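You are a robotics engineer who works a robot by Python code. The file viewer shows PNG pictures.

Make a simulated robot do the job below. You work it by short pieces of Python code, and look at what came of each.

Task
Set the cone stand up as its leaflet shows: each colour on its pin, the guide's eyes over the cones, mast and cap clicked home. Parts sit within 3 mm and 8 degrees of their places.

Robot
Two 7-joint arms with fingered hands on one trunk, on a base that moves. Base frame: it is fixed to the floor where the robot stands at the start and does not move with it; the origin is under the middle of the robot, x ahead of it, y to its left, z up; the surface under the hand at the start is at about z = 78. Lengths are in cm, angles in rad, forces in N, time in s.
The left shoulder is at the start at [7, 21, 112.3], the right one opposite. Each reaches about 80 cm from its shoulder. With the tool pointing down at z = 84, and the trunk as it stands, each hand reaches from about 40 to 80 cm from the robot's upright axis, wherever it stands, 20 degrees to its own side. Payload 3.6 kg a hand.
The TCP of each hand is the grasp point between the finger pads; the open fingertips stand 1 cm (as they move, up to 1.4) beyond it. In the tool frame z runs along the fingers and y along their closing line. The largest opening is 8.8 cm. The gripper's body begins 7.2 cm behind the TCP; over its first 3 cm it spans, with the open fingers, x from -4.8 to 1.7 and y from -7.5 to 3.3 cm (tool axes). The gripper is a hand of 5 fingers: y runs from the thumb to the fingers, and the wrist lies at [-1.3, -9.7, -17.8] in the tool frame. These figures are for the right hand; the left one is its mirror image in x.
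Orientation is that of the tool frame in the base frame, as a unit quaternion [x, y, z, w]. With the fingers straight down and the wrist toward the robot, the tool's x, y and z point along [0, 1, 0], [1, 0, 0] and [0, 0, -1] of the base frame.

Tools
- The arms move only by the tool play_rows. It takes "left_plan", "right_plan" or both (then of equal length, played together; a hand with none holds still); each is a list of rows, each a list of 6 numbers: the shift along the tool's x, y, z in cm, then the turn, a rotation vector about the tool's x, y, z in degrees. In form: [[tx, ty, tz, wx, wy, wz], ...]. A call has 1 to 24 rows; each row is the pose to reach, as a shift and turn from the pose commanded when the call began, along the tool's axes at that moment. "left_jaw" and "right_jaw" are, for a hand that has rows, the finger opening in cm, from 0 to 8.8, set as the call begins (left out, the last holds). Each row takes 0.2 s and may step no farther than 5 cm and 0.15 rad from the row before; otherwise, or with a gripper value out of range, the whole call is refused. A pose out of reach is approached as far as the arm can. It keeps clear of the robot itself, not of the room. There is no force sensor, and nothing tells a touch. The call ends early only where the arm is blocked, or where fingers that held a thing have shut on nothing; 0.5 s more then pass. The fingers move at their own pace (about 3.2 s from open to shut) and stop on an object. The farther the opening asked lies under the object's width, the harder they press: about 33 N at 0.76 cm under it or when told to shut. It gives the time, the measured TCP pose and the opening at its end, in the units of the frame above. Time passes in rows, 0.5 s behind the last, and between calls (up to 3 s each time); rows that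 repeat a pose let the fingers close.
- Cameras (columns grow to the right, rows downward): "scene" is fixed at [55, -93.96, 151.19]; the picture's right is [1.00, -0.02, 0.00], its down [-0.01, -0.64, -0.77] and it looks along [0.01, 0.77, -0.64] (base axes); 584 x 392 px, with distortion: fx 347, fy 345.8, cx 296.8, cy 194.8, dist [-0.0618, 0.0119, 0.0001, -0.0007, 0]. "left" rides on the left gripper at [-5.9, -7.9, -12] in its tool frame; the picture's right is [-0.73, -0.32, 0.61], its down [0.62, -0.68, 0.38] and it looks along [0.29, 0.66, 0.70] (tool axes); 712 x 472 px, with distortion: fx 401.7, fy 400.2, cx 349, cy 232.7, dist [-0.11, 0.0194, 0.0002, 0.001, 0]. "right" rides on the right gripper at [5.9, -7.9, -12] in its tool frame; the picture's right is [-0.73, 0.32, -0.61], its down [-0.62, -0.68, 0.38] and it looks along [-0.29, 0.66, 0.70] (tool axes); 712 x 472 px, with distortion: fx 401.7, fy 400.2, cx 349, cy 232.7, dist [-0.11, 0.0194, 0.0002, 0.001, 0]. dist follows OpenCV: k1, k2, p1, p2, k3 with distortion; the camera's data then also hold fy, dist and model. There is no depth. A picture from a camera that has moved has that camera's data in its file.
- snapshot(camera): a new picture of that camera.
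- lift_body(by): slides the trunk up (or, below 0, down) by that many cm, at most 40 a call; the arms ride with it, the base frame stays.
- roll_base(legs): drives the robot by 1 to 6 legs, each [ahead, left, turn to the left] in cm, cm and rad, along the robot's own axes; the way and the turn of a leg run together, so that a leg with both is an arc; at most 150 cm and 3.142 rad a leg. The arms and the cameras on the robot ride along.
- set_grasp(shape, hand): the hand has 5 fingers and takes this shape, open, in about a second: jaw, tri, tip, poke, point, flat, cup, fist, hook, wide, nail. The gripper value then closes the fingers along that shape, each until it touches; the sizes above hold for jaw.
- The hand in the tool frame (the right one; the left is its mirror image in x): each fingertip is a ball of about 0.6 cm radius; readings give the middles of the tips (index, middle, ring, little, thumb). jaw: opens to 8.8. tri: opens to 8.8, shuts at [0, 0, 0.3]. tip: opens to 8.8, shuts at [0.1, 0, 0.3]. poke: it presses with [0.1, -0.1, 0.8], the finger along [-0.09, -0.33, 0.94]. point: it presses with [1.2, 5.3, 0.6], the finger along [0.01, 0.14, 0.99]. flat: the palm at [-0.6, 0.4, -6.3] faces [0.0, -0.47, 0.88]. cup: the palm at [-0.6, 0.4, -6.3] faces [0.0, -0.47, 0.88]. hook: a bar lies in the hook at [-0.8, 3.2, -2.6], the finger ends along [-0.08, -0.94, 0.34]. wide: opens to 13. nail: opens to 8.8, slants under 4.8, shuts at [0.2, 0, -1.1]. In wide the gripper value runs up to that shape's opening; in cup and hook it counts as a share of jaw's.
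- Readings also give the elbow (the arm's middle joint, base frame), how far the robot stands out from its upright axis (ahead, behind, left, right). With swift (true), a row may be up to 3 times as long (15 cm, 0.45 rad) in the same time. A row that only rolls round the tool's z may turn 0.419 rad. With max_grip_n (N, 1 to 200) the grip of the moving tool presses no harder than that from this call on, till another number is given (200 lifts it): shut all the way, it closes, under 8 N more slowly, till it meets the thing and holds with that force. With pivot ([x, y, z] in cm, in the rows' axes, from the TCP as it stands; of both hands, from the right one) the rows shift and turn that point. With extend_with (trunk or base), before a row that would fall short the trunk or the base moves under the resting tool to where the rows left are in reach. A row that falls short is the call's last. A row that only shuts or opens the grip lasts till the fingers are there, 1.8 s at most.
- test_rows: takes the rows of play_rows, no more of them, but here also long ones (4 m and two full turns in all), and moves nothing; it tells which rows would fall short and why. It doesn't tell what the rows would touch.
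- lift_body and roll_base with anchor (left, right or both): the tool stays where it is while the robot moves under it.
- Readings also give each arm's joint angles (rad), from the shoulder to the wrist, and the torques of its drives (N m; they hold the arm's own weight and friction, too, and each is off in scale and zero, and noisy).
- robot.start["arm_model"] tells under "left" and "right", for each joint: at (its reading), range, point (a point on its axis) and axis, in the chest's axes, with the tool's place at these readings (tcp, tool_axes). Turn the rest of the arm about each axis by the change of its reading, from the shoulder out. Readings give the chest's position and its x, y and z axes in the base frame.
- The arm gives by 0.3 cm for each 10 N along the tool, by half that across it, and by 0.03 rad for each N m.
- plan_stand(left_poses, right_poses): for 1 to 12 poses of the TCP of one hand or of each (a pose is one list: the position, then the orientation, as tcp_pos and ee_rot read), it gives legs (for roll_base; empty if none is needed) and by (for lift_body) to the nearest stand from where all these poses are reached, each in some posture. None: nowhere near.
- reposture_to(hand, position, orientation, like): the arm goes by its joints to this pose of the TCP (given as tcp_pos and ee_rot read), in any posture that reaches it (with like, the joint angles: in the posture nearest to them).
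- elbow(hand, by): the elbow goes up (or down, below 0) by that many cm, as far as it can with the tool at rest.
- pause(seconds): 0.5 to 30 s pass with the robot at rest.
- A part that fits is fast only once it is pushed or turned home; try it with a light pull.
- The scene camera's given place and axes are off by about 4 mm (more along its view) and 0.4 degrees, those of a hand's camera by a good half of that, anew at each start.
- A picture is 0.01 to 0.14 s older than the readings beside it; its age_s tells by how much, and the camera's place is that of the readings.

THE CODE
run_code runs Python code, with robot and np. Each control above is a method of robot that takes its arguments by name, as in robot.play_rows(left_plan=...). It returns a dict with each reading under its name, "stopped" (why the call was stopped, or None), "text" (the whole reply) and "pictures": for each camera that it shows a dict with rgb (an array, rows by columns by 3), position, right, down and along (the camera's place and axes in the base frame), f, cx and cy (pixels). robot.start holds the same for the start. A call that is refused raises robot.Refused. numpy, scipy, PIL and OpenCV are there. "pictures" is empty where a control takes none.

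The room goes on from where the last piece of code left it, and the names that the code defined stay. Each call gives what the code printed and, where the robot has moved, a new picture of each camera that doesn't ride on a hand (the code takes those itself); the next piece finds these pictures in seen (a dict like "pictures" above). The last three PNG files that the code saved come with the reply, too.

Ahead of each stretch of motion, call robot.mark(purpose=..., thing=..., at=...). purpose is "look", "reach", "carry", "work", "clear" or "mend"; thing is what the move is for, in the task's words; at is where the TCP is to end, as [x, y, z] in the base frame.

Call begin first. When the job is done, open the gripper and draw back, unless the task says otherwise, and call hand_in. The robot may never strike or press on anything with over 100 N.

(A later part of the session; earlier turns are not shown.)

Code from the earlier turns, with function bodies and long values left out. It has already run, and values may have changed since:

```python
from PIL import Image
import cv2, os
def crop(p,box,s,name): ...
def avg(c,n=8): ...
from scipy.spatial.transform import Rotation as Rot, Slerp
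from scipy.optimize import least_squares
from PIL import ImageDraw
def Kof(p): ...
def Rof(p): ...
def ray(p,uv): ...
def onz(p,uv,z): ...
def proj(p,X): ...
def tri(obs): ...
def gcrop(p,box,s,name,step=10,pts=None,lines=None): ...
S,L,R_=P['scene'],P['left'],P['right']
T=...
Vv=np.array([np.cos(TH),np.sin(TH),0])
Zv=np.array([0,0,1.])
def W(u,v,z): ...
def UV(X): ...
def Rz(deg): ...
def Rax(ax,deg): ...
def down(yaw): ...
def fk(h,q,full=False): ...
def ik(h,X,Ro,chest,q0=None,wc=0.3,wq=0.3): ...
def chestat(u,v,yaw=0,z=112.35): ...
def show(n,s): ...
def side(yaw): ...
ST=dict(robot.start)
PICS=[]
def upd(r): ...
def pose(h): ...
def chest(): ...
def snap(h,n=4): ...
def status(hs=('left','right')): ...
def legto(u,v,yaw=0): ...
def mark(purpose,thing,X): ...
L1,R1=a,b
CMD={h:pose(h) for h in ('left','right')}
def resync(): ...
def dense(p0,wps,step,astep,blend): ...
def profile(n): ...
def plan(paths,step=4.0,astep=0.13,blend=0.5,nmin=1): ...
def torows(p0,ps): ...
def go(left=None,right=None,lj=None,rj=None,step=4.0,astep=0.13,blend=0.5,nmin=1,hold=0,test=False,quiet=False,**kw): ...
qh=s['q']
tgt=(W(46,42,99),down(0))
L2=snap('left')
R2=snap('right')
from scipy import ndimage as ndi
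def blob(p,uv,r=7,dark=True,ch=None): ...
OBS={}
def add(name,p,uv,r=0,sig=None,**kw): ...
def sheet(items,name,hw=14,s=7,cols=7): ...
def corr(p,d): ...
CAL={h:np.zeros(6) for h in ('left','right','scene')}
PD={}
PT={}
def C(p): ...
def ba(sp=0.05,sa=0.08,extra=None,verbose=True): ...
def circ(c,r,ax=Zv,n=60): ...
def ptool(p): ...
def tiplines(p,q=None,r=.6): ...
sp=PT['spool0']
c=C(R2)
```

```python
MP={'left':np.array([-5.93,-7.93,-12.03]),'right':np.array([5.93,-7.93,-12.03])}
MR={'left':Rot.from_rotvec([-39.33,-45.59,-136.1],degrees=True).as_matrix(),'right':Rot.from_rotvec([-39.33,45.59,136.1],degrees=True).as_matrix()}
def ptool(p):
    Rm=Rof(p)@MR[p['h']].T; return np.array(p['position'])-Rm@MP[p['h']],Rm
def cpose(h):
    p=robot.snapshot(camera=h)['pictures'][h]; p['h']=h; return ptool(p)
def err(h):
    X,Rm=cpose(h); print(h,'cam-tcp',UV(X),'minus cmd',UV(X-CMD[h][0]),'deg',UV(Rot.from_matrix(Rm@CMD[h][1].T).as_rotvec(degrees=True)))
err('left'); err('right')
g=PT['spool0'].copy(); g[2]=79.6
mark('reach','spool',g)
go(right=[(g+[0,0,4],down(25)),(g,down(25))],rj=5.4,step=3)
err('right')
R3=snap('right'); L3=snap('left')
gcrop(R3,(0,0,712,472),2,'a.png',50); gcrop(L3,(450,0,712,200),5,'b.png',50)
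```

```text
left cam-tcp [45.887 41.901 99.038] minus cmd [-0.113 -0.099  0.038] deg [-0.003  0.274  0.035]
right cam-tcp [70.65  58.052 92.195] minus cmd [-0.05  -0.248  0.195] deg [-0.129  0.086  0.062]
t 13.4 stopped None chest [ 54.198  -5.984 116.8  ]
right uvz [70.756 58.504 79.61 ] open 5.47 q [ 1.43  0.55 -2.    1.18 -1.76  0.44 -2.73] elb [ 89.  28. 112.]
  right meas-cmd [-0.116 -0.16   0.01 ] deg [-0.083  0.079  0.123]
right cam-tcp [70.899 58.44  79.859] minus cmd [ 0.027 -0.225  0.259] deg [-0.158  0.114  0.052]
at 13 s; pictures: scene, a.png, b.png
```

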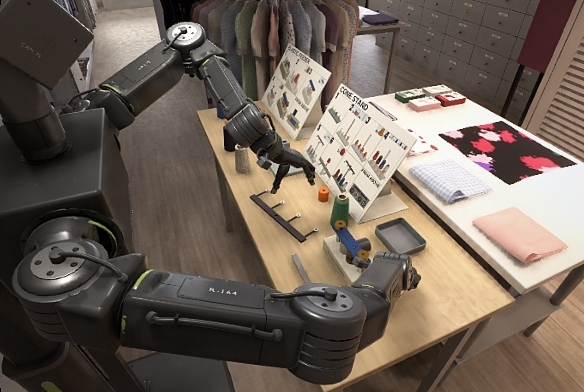

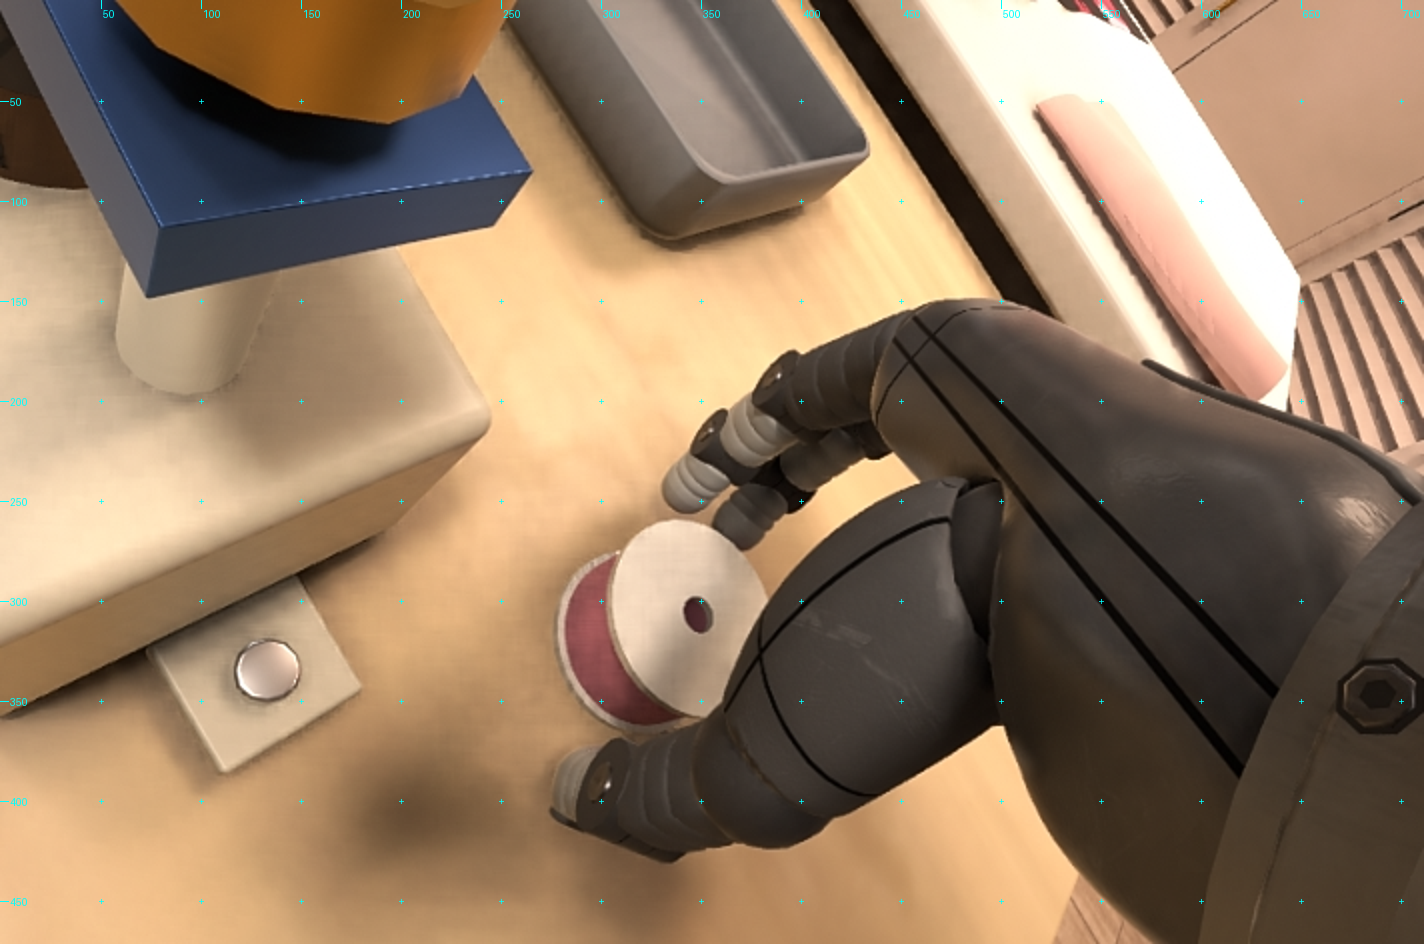

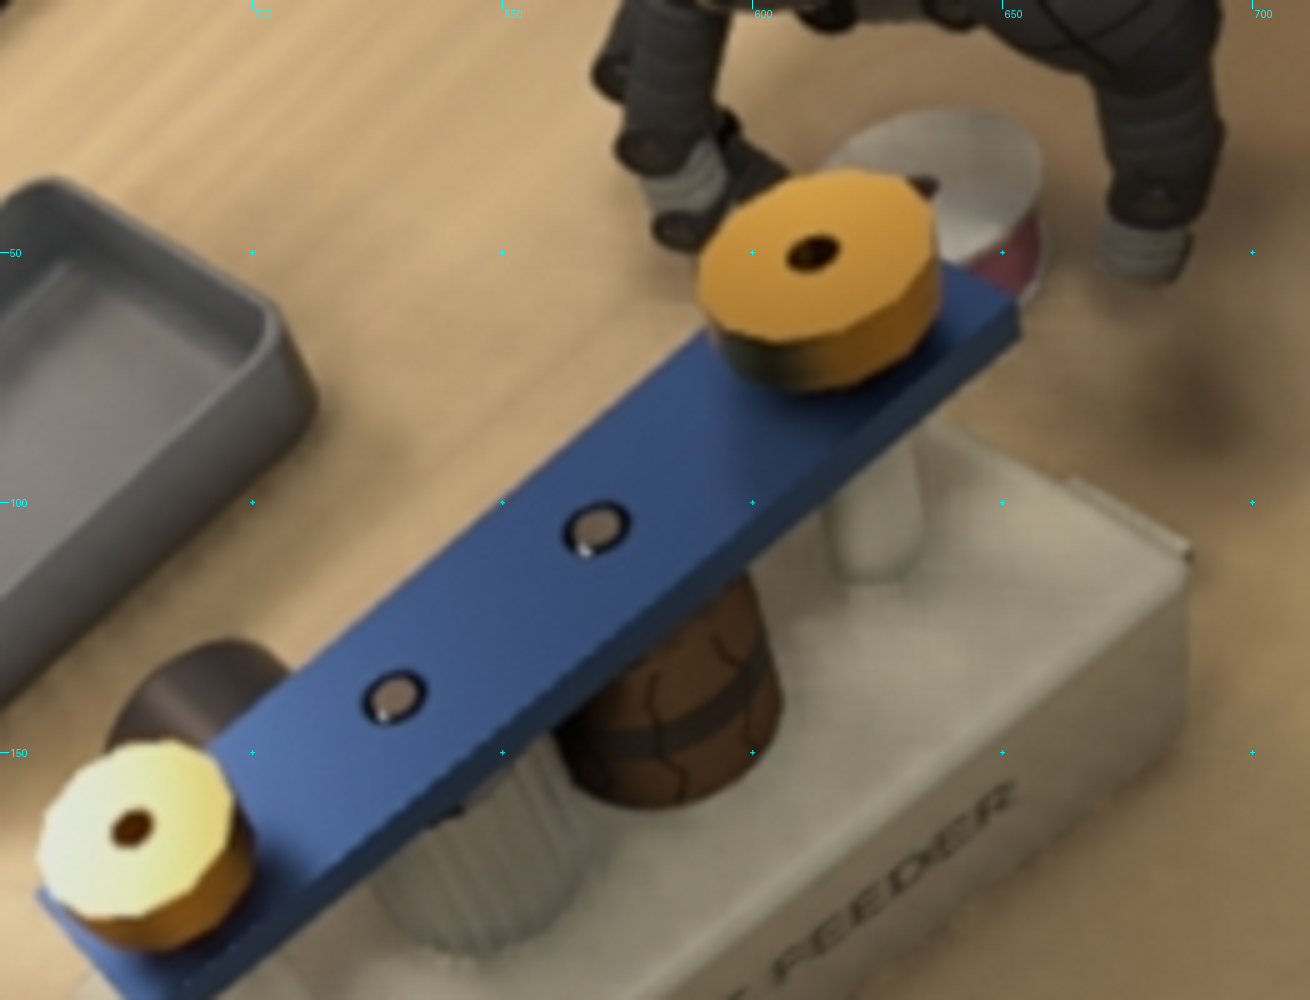

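```python
def resync(hs=('left','right')):
    for h in hs: CMD[h]=cpose(h)
resync()
add('spool0',R3,(348.5,306.6),13); add('screw',R3,(133.3,334.3)); add('screw',R2,(97,376))
print(onz(C(R3),OBS['spool0'][R3['id']][1],80.22)-PT['spool0'])
go(right=[(g,down(25))],rj=0,hold=3,max_grip_n=14)
print(ST['right_fingertips']); err('right')
R4=snap('right')
gcrop(R4,(240,220,420,400),6,'a.png',lines=[proj(C(R4),circ(sp,1.9)),proj(C(R4),circ(sp,.35)),proj(C(R4),circ(sp-2.2*Zv,1.9))])
```

```text
[ 0.061 -0.136  0.002]
t 15.6 stopped None chest [ 54.202  -5.974 116.8  ]
right uvz [70.743 58.768 79.35 ] open 2.96 q [ 1.43  0.54 -2.01  1.17 -1.78  0.43 -2.72] elb [ 89.  28. 112.]
  right meas-cmd [-0.13   0.104 -0.25 ] deg [ 0.167 -0.157  0.229]
[[0.66, 1.76, 0.28], [-0.67, 2.1, 0.3], [-2.13, -0.61, -5.19], [-2.99, -0.6, -5.79], [-0.04, -2.32, 0.15]]
right cam-tcp [70.788 58.545 79.543] minus cmd [-0.085 -0.12  -0.057] deg [ 0.281 -0.153  0.052]
at 16 s; pictures: scene, a.png
```

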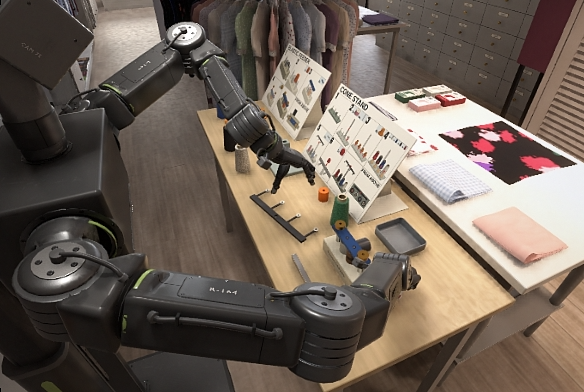

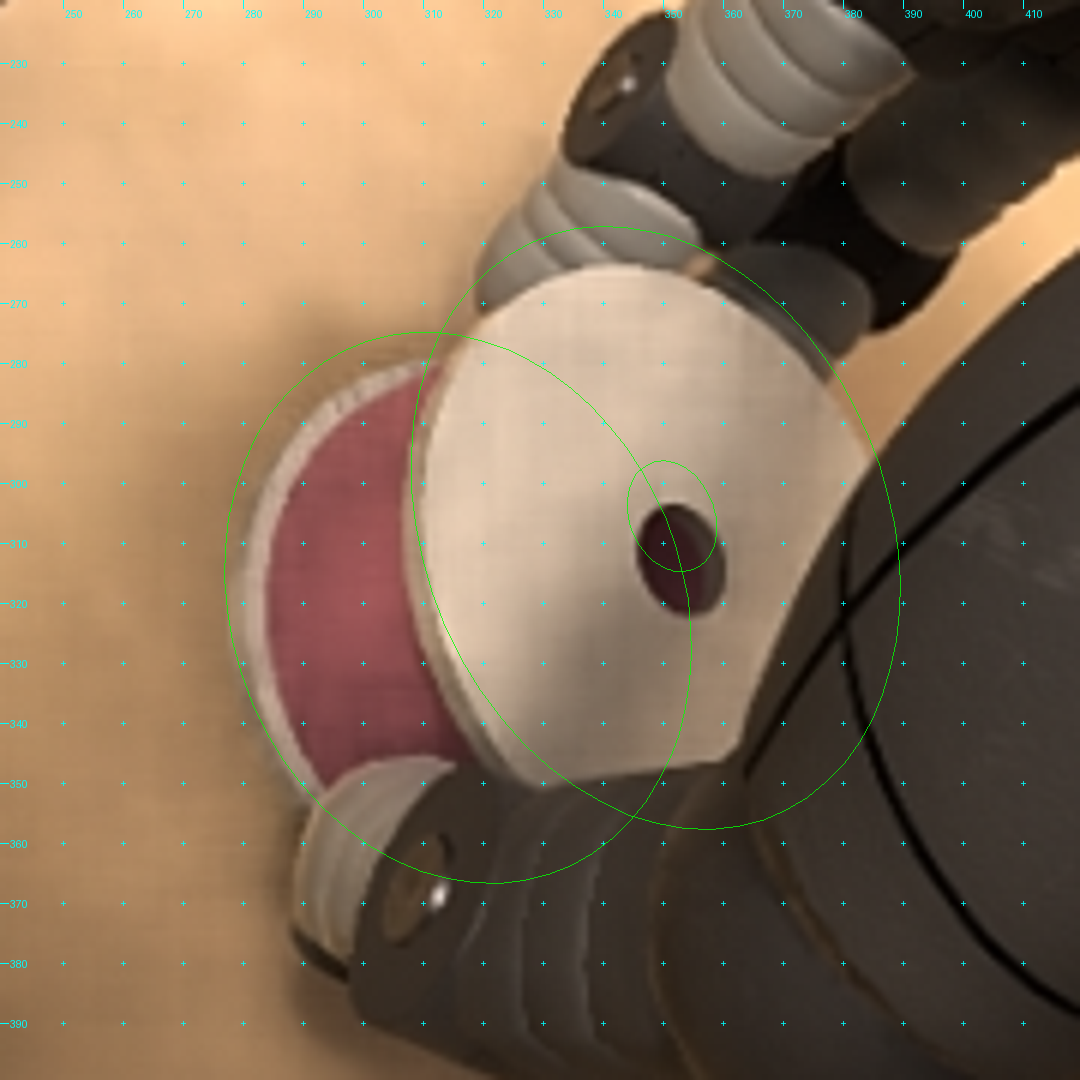

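```python
cS=C(S)
m0=onz(cS,(293.5,254.3),79.3); m1=onz(cS,(335,333.2),79.3); print(UV(m0),UV(m1),UV(onz(cS,(338.7,341.7),79.05)))
mark('carry','spool',W(76,55,103))
go(right=[(g+[0,0,10],down(25)),(W(76,55,103),down(15))])
mark('reach','mast',W(68,39.5,79))
go(left=[(W(58,40,96),down(0)),(W(67,39.5,89),down(0))],lj=3.5)
print(ST['left_fingertips'],ST['right_opening']); err('left'); err('right')
L4=snap('left'); R5=snap('right')
gcrop(L4,(0,0,712,472),2,'a.png',50); gcrop(R5,(0,0,712,472),2,'b.png',50); gcrop(L2,(560,250,712,390),8,'c.png')
```

```text
[50.589 40.208 79.3  ] [75.231 39.918 79.3  ] [77.21  39.817 79.05 ]
t 17.8 stopped None chest [ 54.232  -6.008 116.78 ]
right uvz [ 75.887  55.009 102.79 ] open 2.77 q [ 1.93  0.85 -1.95  1.63 -1.7   0.89 -2.54] elb [ 96.  21. 124.]
  right meas-cmd [-0.113  0.009 -0.21 ] deg [ 0.152 -0.171 -0.035]
t 20.8 stopped None chest [ 54.297  -5.98  116.87 ]
left uvz [67.178 39.641 89.   ] open 3.59 q [ 1.64 -0.09 -1.95  1.66  0.95 -1.35  1.94] elb [ 38.  31. 118.]
  left meas-cmd [0.178 0.141 0.   ] deg [ 0.098 -0.349 -0.097]
[[-0.48, 2.28, 0.32], [0.89, 2.43, 0.36], [2.3, 2.37, -0.05], [3.64, 2.63, -1.03], [0.03, -2.4, 0.17]] 2.82
left cam-tcp [67.254 39.543 88.91 ] minus cmd [ 0.254  0.043 -0.09 ] deg [ 0.118 -0.356  0.126]
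right cam-tcp [ 75.862  54.918 102.865] minus cmd [-0.138 -0.082 -0.135] deg [ 0.264 -0.031 -0.168]
at 21 s; pictures: scene, a.png, b.png, c.png
```

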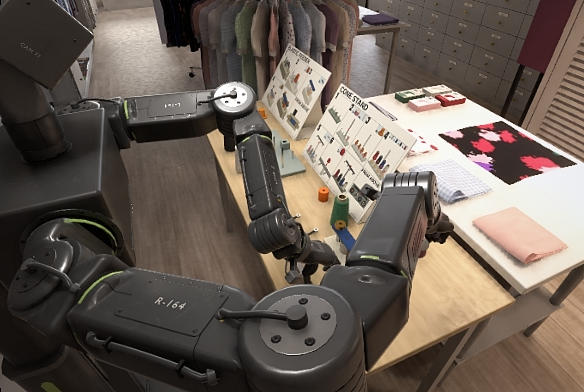

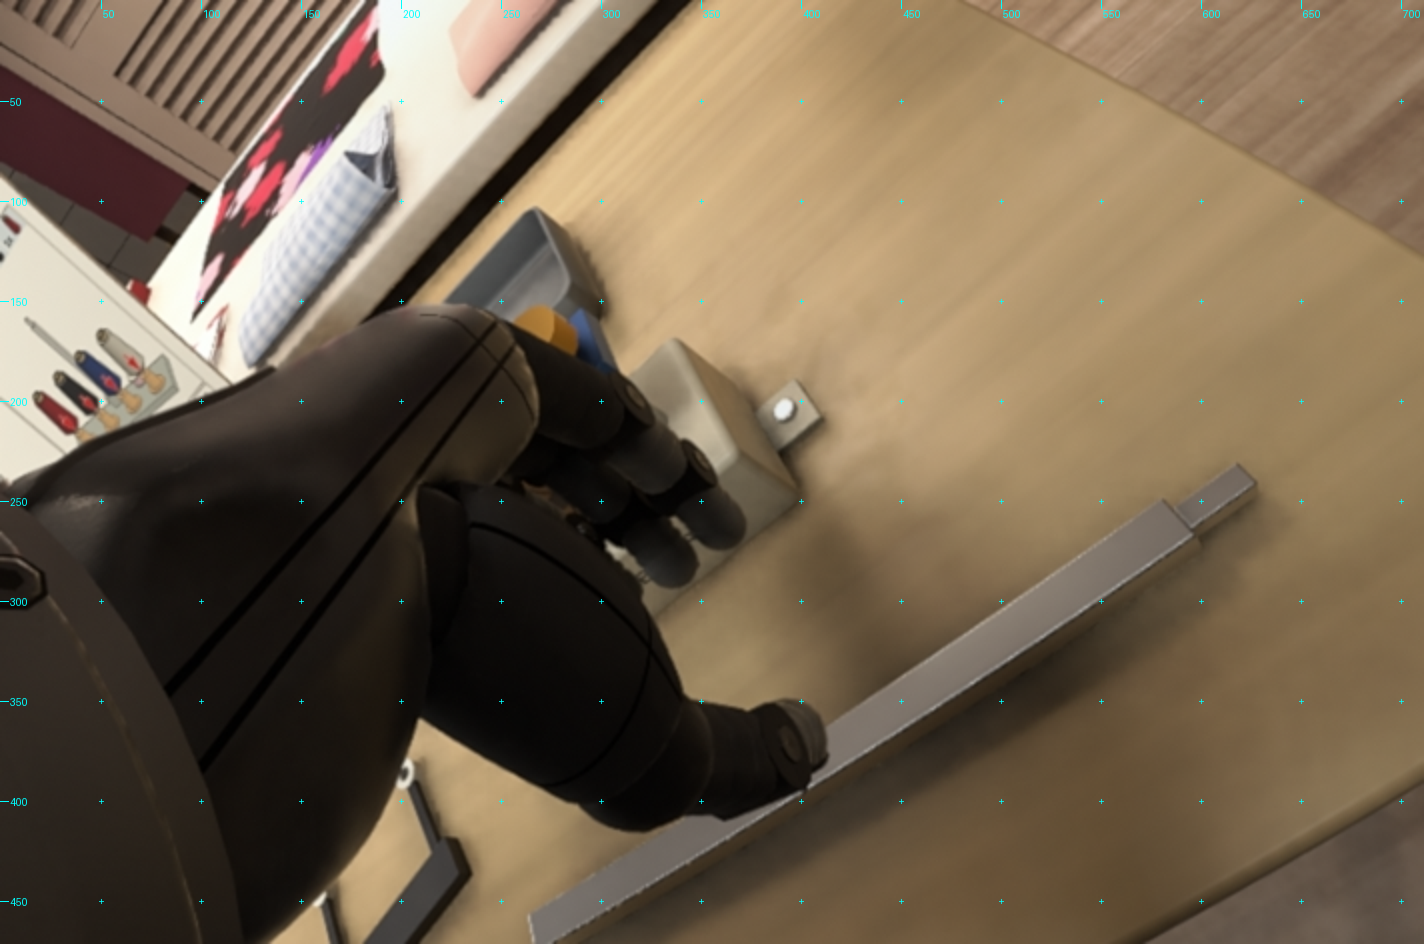

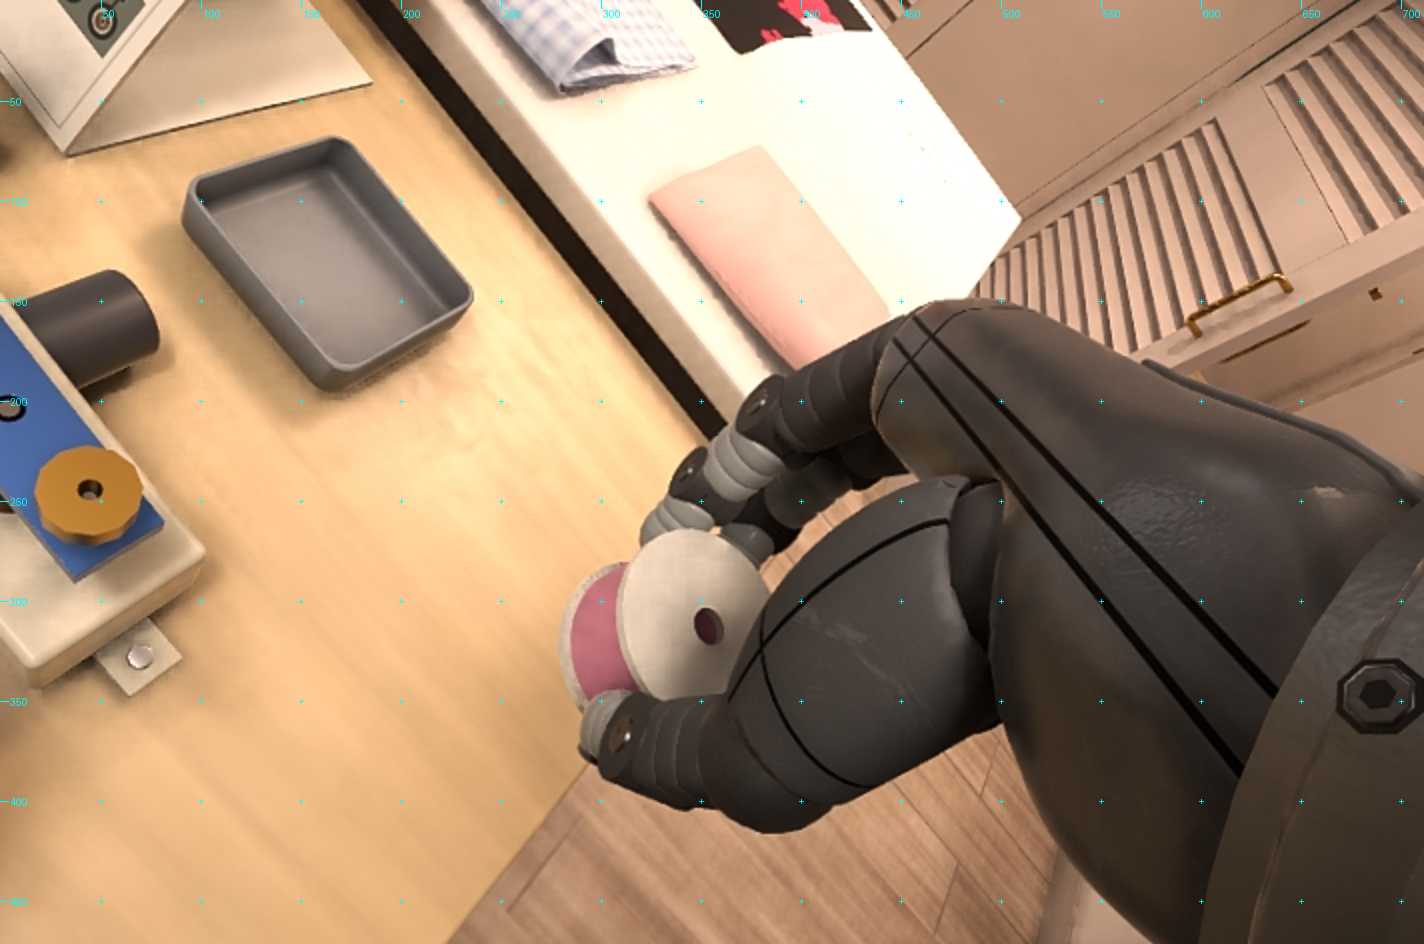

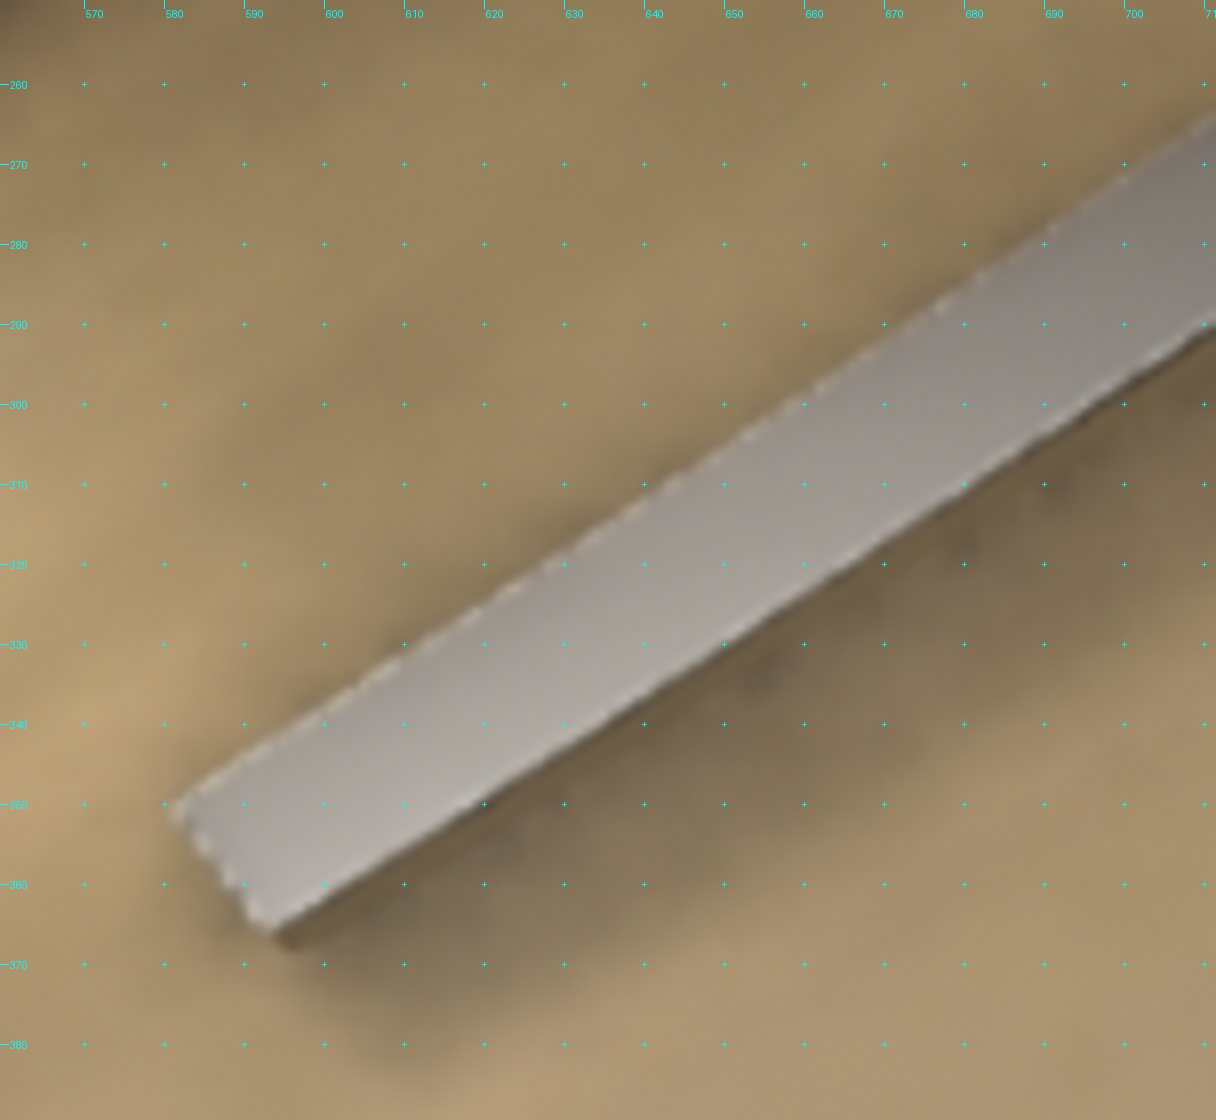

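```python
gcrop(L4,(560,220,640,290),14,'a.png'); gcrop(L4,(180,370,320,472),9,'b.png')
c=C(L2)
for z in (79.2,79.4):
    a,b,d,e=[UV(onz(c,uv,z)) for uv in [(580.3,350.3),(592.5,366.8),(700,271),(700,297)]]; print(a,b,d,e)
print(UV(onz(c,(595.5,369),78)))
```

```text
[50.412 40.873 79.2  ] [50.392 39.53  79.2  ] [59.769 40.779 79.2  ] [58.572 39.474 79.2  ]
[50.42 40.83 79.4 ] [50.4   39.496 79.4  ] [59.719 40.737 79.4  ] [58.529 39.44  79.4  ]
[50.413 39.506 78.   ]
at 21 s; pictures: a.png, b.png
```

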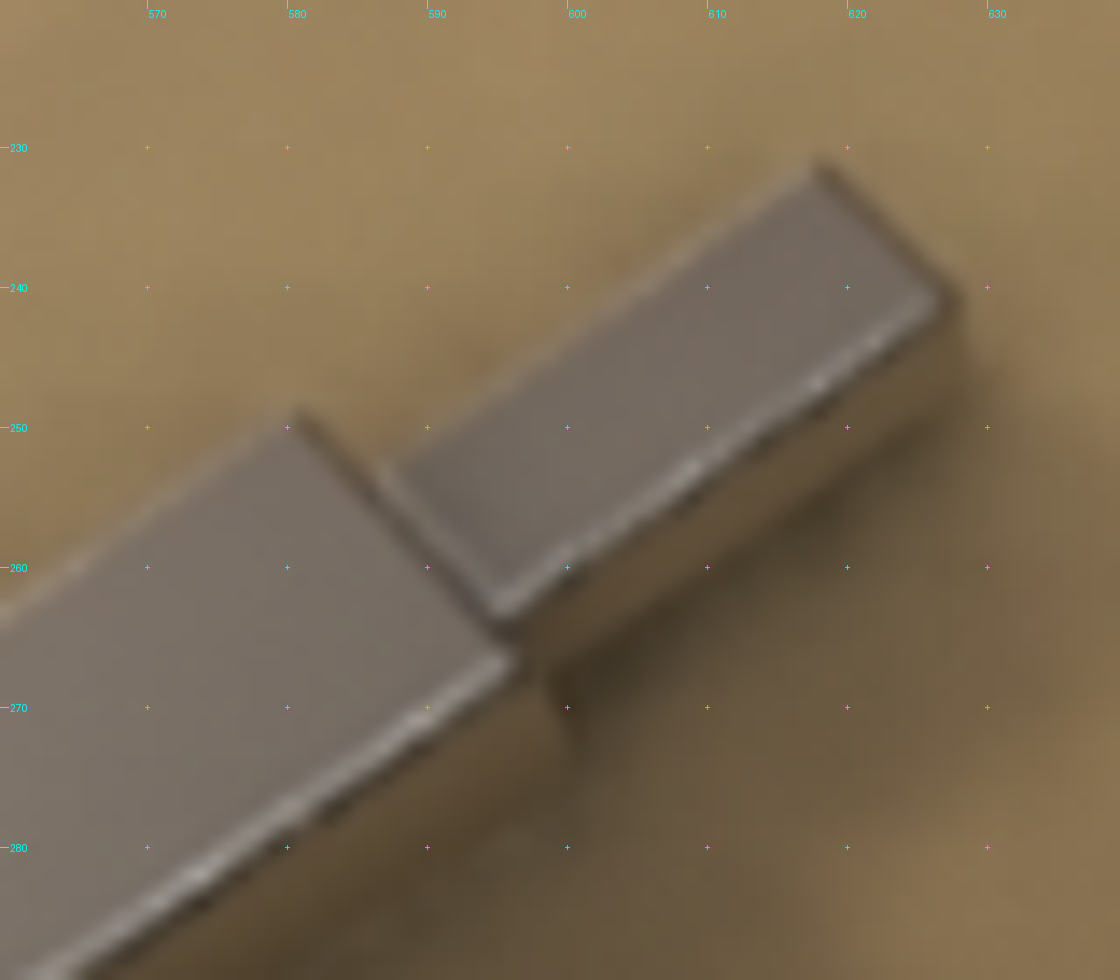

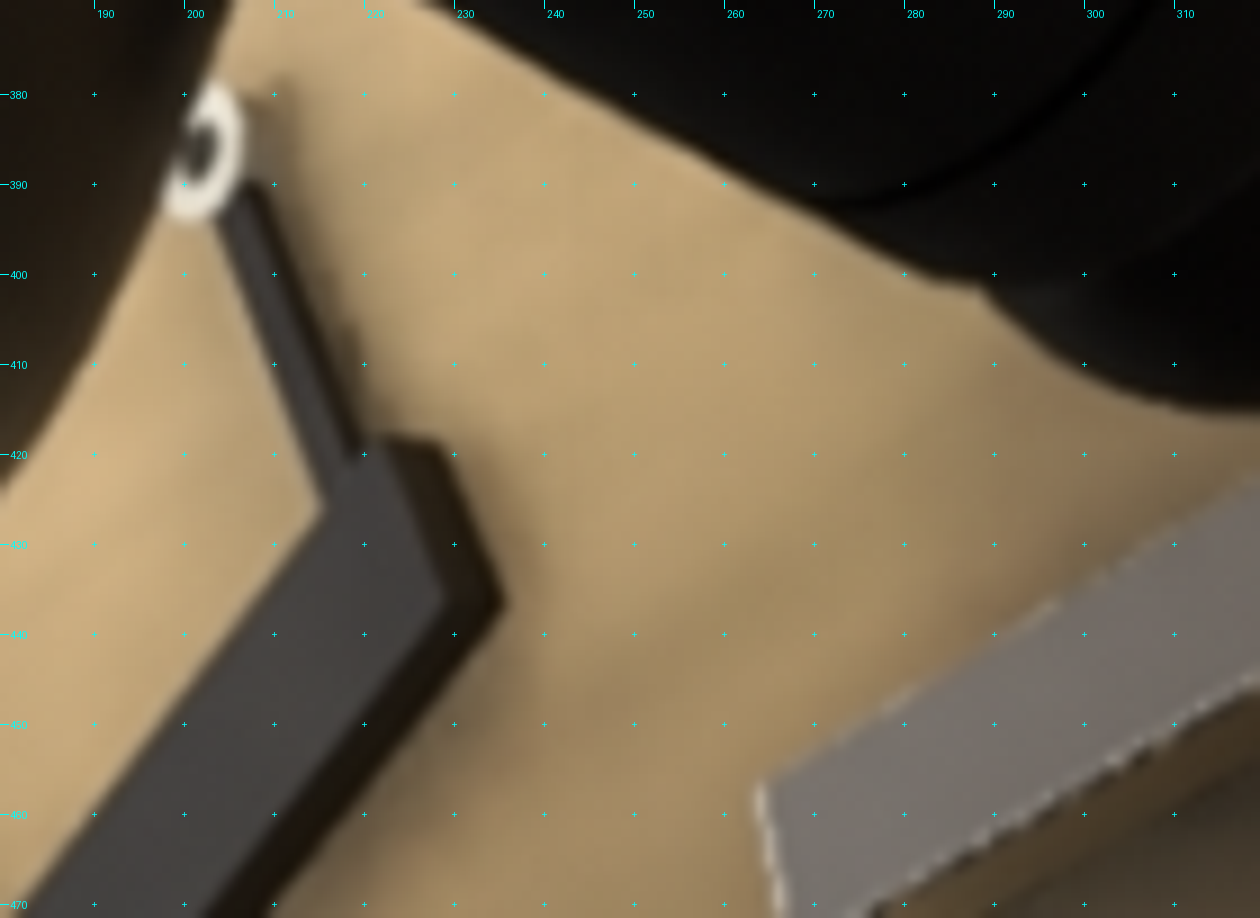

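```python
add('m0b',L2,(580.6,350.5)); add('m0b',L4,(263.6,456.7)); add('e4',L4,(201.7,386.3)); 
add('m1b',L4,(580.8,248.8)); add('m1b',S,(337.7,332.3),sig=.8); add('m1f',L4,(596.3,266.8)); add('m1f',S,(332.3,334.2),sig=.8)
add('screw',L4,(391.4,204.3),sig=.8); add('screw',R5,(70,327.7)); add('knob2',R5,(44.7,244.7)); add('ax2',R5,(4.2,203.8))
ba(sp=0.07,sa=0.1)
c=C(L4)
for uv in [(580.8,248.8),(596.3,266.8),(263.6,456.7),(280,467.5),(310,450)]: print(UV(onz(c,uv,79.22)))
for uv in [(618,230.8),(628,240.5),(586.7,253),(595.3,263.5)]: print('tenon',UV(onz(c,uv,79.02)))
print('guide',UV(onz(c,(229.5,436),78.6)),UV(onz(c,(235.5,436.5),78)),UV(onz(c,(222,418),78.6)),UV(onz(c,(228,418.7),78)))
```

```text
cost 8.08567754714618 236 150
{'left': array([-0.141,  0.014, -0.05 , -0.02 ,  0.047,  0.152]), 'right': array([-0.055,  0.012,  0.165,  0.015,  0.128, -0.035]), 'scene': array([ 0.112, -0.155, -0.116, -0.013,  0.385, -0.179])}
3 right [ 0.02  -0.008  0.008  0.002  0.024  0.02 ]
1 right [ 0.009 -0.011  0.009  0.028  0.036 -0.008]
4 left [ 0.024 -0.046  0.03   0.057  0.028 -0.045]
5 right [ 0.012  0.043  0.001 -0.045  0.011  0.005]
10 right [-0.01   0.014 -0.018 -0.008 -0.017 -0.02 ]
6 right [-0.039 -0.035  0.019  0.026 -0.023 -0.006]
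2 left [-0.007  0.051 -0.019 -0.076  0.008  0.063]
9 left [-0.048  0.004 -0.004 -0.006 -0.061  0.016]
0 left [ 0.013 -0.007 -0.012  0.018  0.034  0.003]
knob1 [53.106 52.099 88.769] [(3, 0.3), (1, 0.0), (-1, 0.1), (4, 0.1)]
knob2 [64.308 52.138 88.762] [(1, 0.0), (-1, 0.1), (4, 0.0), (5, 0.1), (10, 0.1)]
spool0 [70.975 58.658 80.167] [(1, 0.1), (-1, 0.1), (5, 0.1), (6, 0.1)]
roller [31.287 58.559 81.626] [(3, 0.1), (1, 0.0), (2, 0.0), (-1, 0.1)]
ax1 [56.975 52.162 87.237] [(3, 0.2), (4, 0.1)]
ax2 [60.424 52.136 87.258] [(3, 0.2), (4, 0.1), (5, 0.2), (10, 0.2)]
e4 [43.588 50.111 78.595] [(3, 0.2), (2, 0.0), (4, 0.2), (-1, 0.1), (9, 0.2)]
e3 [35.944 47.717 78.648] [(2, 0.1), (4, 0.0), (-1, 0.2)]
e2 [28.319 45.345 78.666] [(2, 0.1), (4, 0.0), (-1, 0.4)]
e1 [20.715 43.035 78.538] [(2, 0.0), (-1, 0.2)]
green [43.854 57.704 88.858] [(3, 0.1), (-1, 0.2), (4, 1.3)]
sock [-0.315 57.53  82.447] [(-1, 0.2), (0, 0.0), (2, 0.0)]
red0 [-22.543  50.869  88.988] [(-1, 0.1), (0, 0.0)]
white0 [ 5.654 38.954 88.906] [(-1, 0.2), (2, 0.0)]
pin2top [-4.297 51.946 87.758] [(2, 0.0), (-1, 0.1), (0, 0.0)]
pin2bot [-4.329 51.945 79.522] [(2, 0.1), (-1, 0.3), (0, 0.0)]
pin3top [ 3.625 51.912 87.853] [(2, 0.0), (-1, 0.1), (0, 0.0)]
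pin3bot [ 3.686 51.962 79.547] [(2, 0.1), (-1, 0.2), (0, 0.0)]
pin4top [11.697 51.973 87.755] [(2, 0.5), (-1, 0.4), (1, 0.2)]
pin4bot [11.703 51.932 79.627] [(2, 0.0), (-1, 0.1), (1, 0.0)]
sptop [ 7.675 57.563 82.722] [(2, 0.1), (-1, 0.1), (1, 0.2), (0, 0.2)]
spbot [ 7.674 57.587 79.549] [(2, 0.1), (-1, 0.2), (1, 0.1), (0, 0.0)]
screw [67.888 52.162 78.672] [(6, 0.1), (5, 0.2), (9, 0.2), (10, 0.2)]
m0b [50.487 40.797 79.257] [(4, 0.1), (9, 0.1)]
m1b [75.465 40.42  79.414] [(9, 0.0), (-1, 0.2)]
m1f [75.409 39.152 79.468] [(9, 0.0), (-1, 0.0)]
[75.487 40.497 79.22 ]
[75.437 39.239 79.22 ]
[50.448 40.821 79.22 ]
[51.789 39.522 79.22 ]
[54.767 39.487 79.22 ]
tenon [77.489 40.176 79.02 ]
tenon [77.482 39.457 79.02 ]
tenon [75.582 40.202 79.02 ]
tenon [75.535 39.479 79.02 ]
guide [46.44  44.133 78.6  ] [46.456 44.11  78.   ] [45.843 45.959 78.6  ] [45.878 45.928 78.   ]
at 21 s; pictures: none, as the robot has not moved
```

```python
def blendsync(h,a=0.7):
    X,Rm=cpose(h); X0,R0=CMD[h]
    CMD[h]=(X0+a*(X-X0),Rot.from_rotvec(a*Rot.from_matrix(Rm@R0.T).as_rotvec()).as_matrix()@R0)
blendsync('left'); blendsync('right')
gm=W(68,39.96,79.0)
mark('reach','mast',gm)
go(left=[(gm+[0,0,3],down(-.7)),(gm,down(-.7))],lj=2.8,step=2.5)
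err('left'); print(ST['left_fingertips'])
L5=snap('left'); gcrop(L5,(180,120,712,472),2.6,'a.png',50)
```

```text
t 22.3 stopped None chest [ 54.293  -5.989 116.85 ]
left uvz [67.972 40.067 79.03 ] open 2.83 q [ 1.24 -0.09 -1.87  1.45  0.61 -1.37  1.8 ] elb [ 39.  29. 106.]
  left meas-cmd [-0.028  0.107  0.03 ] deg [-0.127 -0.223  0.19 ]
left cam-tcp [67.958 40.108 79.024] minus cmd [-0.042  0.148  0.024] deg [-0.037 -0.109  0.043]
[[-0.44, 2.0, 0.34], [0.91, 2.01, 0.32], [2.38, 1.94, -0.01], [3.58, 2.23, -1.0], [0.08, -2.1, 0.18]]
at 22 s; pictures: scene, a.png
```

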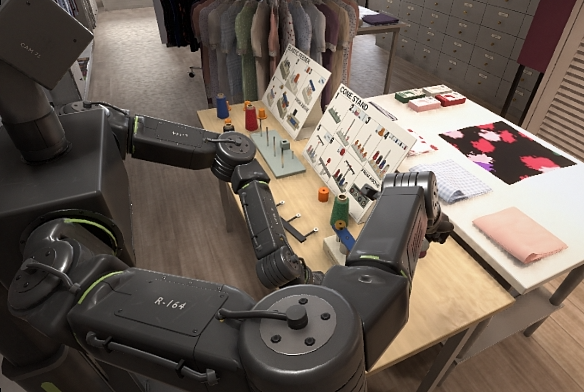

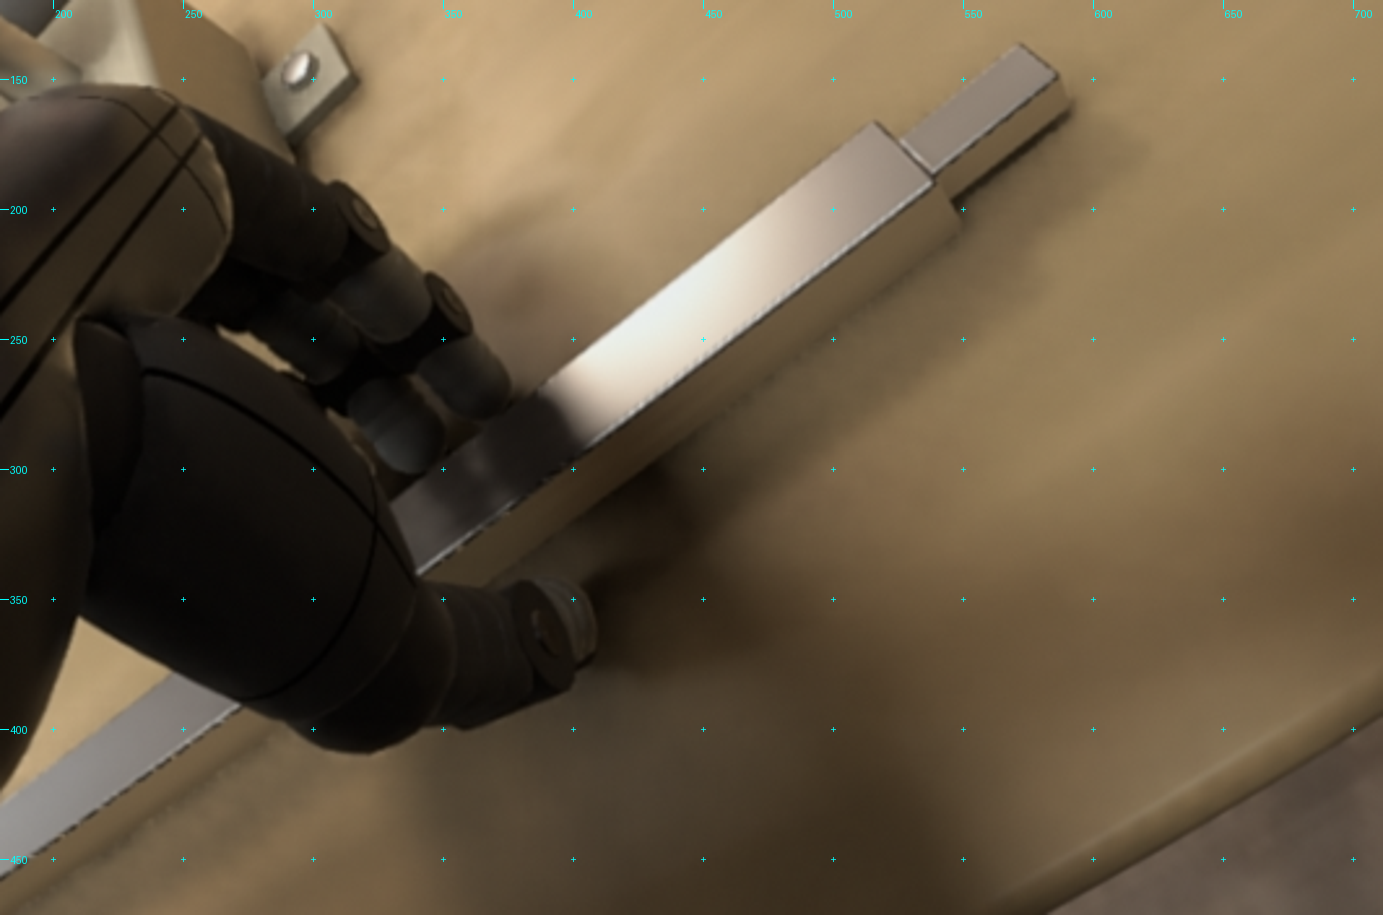

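```python
add('m1b',L5,(516,166)); add('m1f',L5,(539.5,189.5)); add('screw',L5,(294.5,145.5),sig=.8); add('t1b',L5,(572,136)); add('t1f',L5,(586.8,148.5)); add('t1b',L4,(618,230.8)); add('t1f',L4,(628,240.5))
def grip(h,o,f=None,n=1):
    kw={h+'_plan':[[0.]*6]*n,h+'_jaw':o}
    if f is not None: kw['max_grip_n']=f
    r=upd(robot.play_rows(**kw)); print(h,'t',ST['clock'],'open',ST[h+'_opening'],ST[h+'_fingertips'],r['stopped'])
grip('left',0,30)
err('left')
L6=snap('left'); gcrop(L6,(130,100,712,472),2.4,'a.png',50)
```

```text
left t 23.9 open 0.68 [[-0.56, 1.1, 0.38], [0.71, 0.94, 0.26], [2.29, 0.79, -0.05], [3.67, 0.6, -1.01], [-0.2, -0.98, 0.17]] None
left cam-tcp [67.965 40.091 79.032] minus cmd [-0.035  0.131  0.032] deg [ 0.002 -0.177  0.019]
at 24 s; pictures: scene, a.png
```

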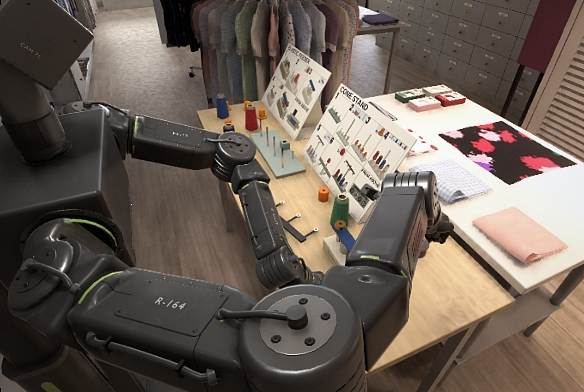

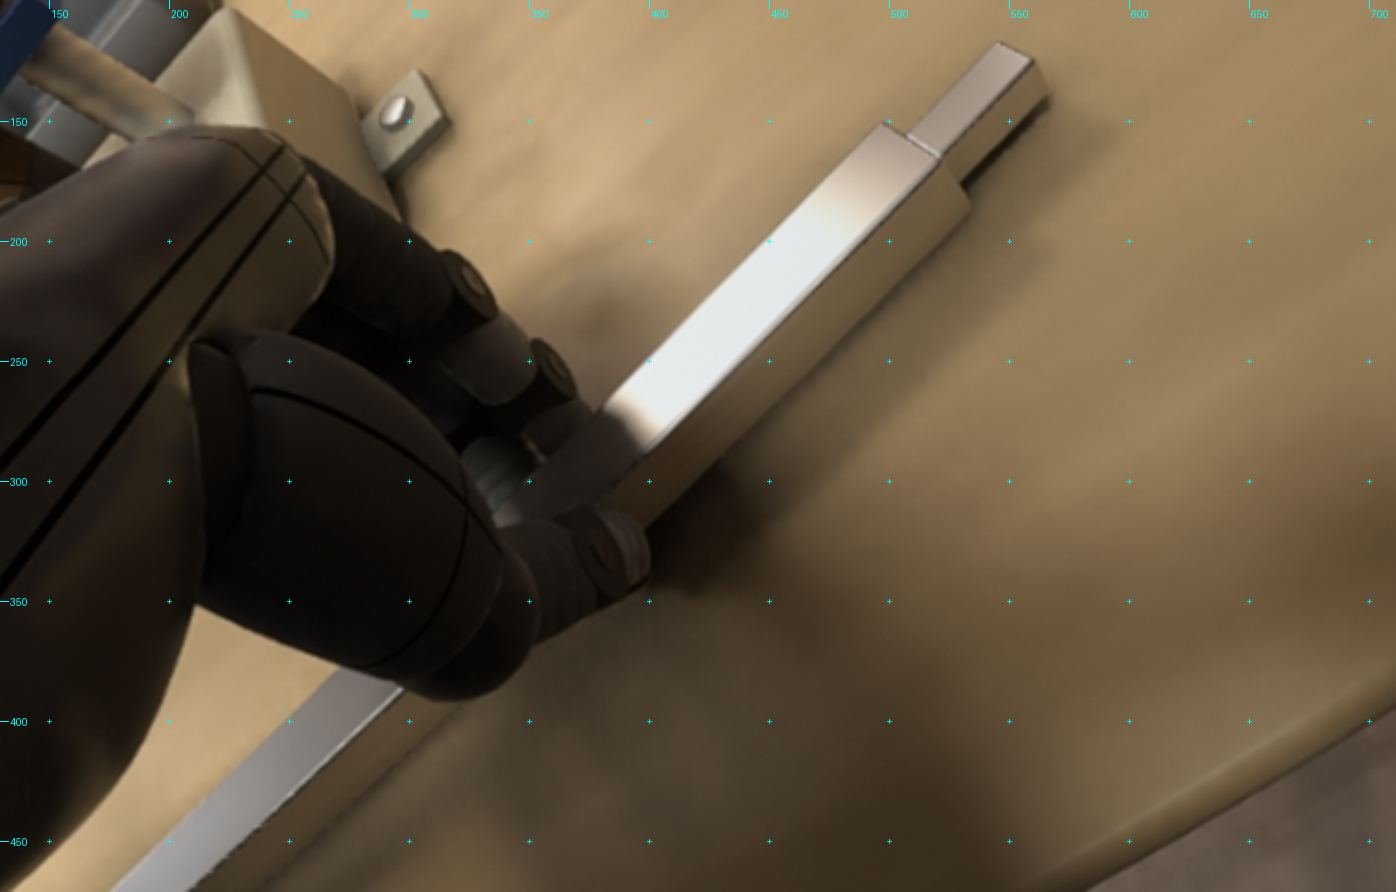

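```python
lw=[(gm+[0,0,7],down(-.7)),(W(62,42,99),Rax(Vv,-35)@down(0)),(W(52,43,109.5),side(0))]
go(left=lw,test=True)
q=np.array(ST['left_joint angles'])
for X,Rm in plan({'left':lw})['left'][::2]:
    s=ik('left',X,Rm,chest(),q); q=s['q']; show((np.round(UV(X)),np.round(UV(X+Rm@[17.5,-2.4,0.4]))),s)
```

```text
16 rows: every row is in reach
left fingertips at the last pose, as now bent (base frame): [[60.5, -32.3, 110.1], [60.2, -32.3, 108.8], [60.0, -32.1, 107.3], [59.5, -31.2, 106.0], [58.4, -32.9, 109.8]]
(array([68., 40., 81.]), array([50., 38., 80.])) q [ 1.45 -0.15 -2.04  1.49  0.8  -1.26  1.94] err 0.00 0.0 marg 0.15 elb [ 41.  30. 112.] wr [67. 30. 99.]
(array([67., 40., 87.]), array([50., 38., 86.])) q [ 1.68 -0.09 -2.06  1.65  0.94 -1.2   2.03] err 0.00 0.0 marg 0.22 elb [ 39.  31. 119.] wr [ 65.  31. 105.]
(array([65., 41., 93.]), array([48., 39., 87.])) q [ 1.7   0.17 -1.94  1.88  0.81 -1.11  2.11] err 0.00 0.0 marg 0.31 elb [ 31.  31. 120.] wr [ 58.  31. 109.]
(array([62., 42., 98.]), array([48., 39., 88.])) q [ 1.6   0.44 -1.75  2.03  0.72 -1.02  2.09] err 0.00 0.0 marg 0.39 elb [ 23.  30. 117.] wr [ 52.  32. 112.]
(array([ 60.,  42., 101.]), array([48., 40., 88.])) q [ 1.52  0.65 -1.66  2.12  0.63 -0.83  2.15] err 0.00 0.0 marg 0.39 elb [ 17.  27. 115.] wr [ 46.  33. 113.]
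(array([ 57.,  42., 104.]), array([49., 40., 88.])) q [ 1.24  0.8  -1.38  2.16  0.6  -0.67  2.08] err 0.00 0.0 marg 0.35 elb [ 13.  23. 110.] wr [ 41.  33. 111.]
(array([ 55.,  43., 107.]), array([51., 40., 90.])) q [ 0.98  0.88 -1.12  2.17  0.62 -0.46  2.05] err 0.00 0.0 marg 0.34 elb [ 11.  19. 106.] wr [ 37.  33. 110.]
(array([ 52.,  43., 109.]), array([52., 41., 92.])) q [ 0.81  0.91 -0.97  2.15  0.62 -0.27  2.1 ] err 0.00 0.0 marg 0.36 elb [ 11.  17. 104.] wr [ 35.  33. 108.]
at 24 s; pictures: scene
```

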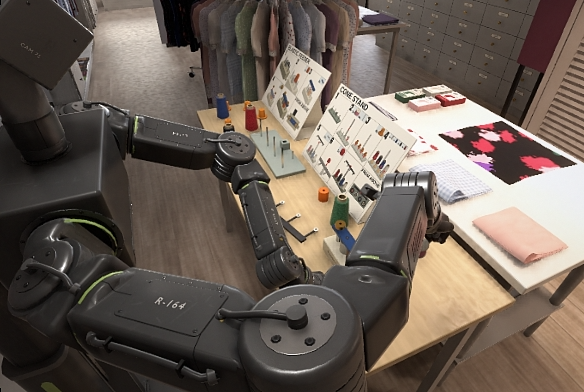

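```python
lw[-1]=(W(52,43,109.5),side(0)@Rz(7.5))
mark('carry','mast',W(-.3,57.5,97))
go(left=lw,step=3.5,astep=0.11)
print(ST['left_fingertips']); err('left')
L7=snap('left'); gcrop(L7,(0,0,712,472),2,'a.png',50)
S1=snap('scene'); gcrop(S1,(150,20,450,260),4.5,'b.png',50)
```

```text
t 28.3 stopped None chest [ 54.189  -5.98  116.65 ]
left uvz [ 51.855  43.166 109.66 ] open 0.64 q [ 0.8   0.92 -0.99  2.13  0.23 -0.15  2.37] elb [ 10.  17. 103.]
  left meas-cmd [-0.145  0.166  0.16 ] deg [-0.01   0.089 -0.088]
[[-0.54, 1.02, 0.31], [0.71, 0.94, 0.26], [2.29, 0.79, -0.05], [3.56, 0.39, -0.92], [-0.15, -1.06, 0.15]]
left cam-tcp [ 51.789  43.158 109.445] minus cmd [-0.211  0.158 -0.055] deg [-0.066  0.149 -0.029]
at 28 s; pictures: scene, a.png, b.png
```

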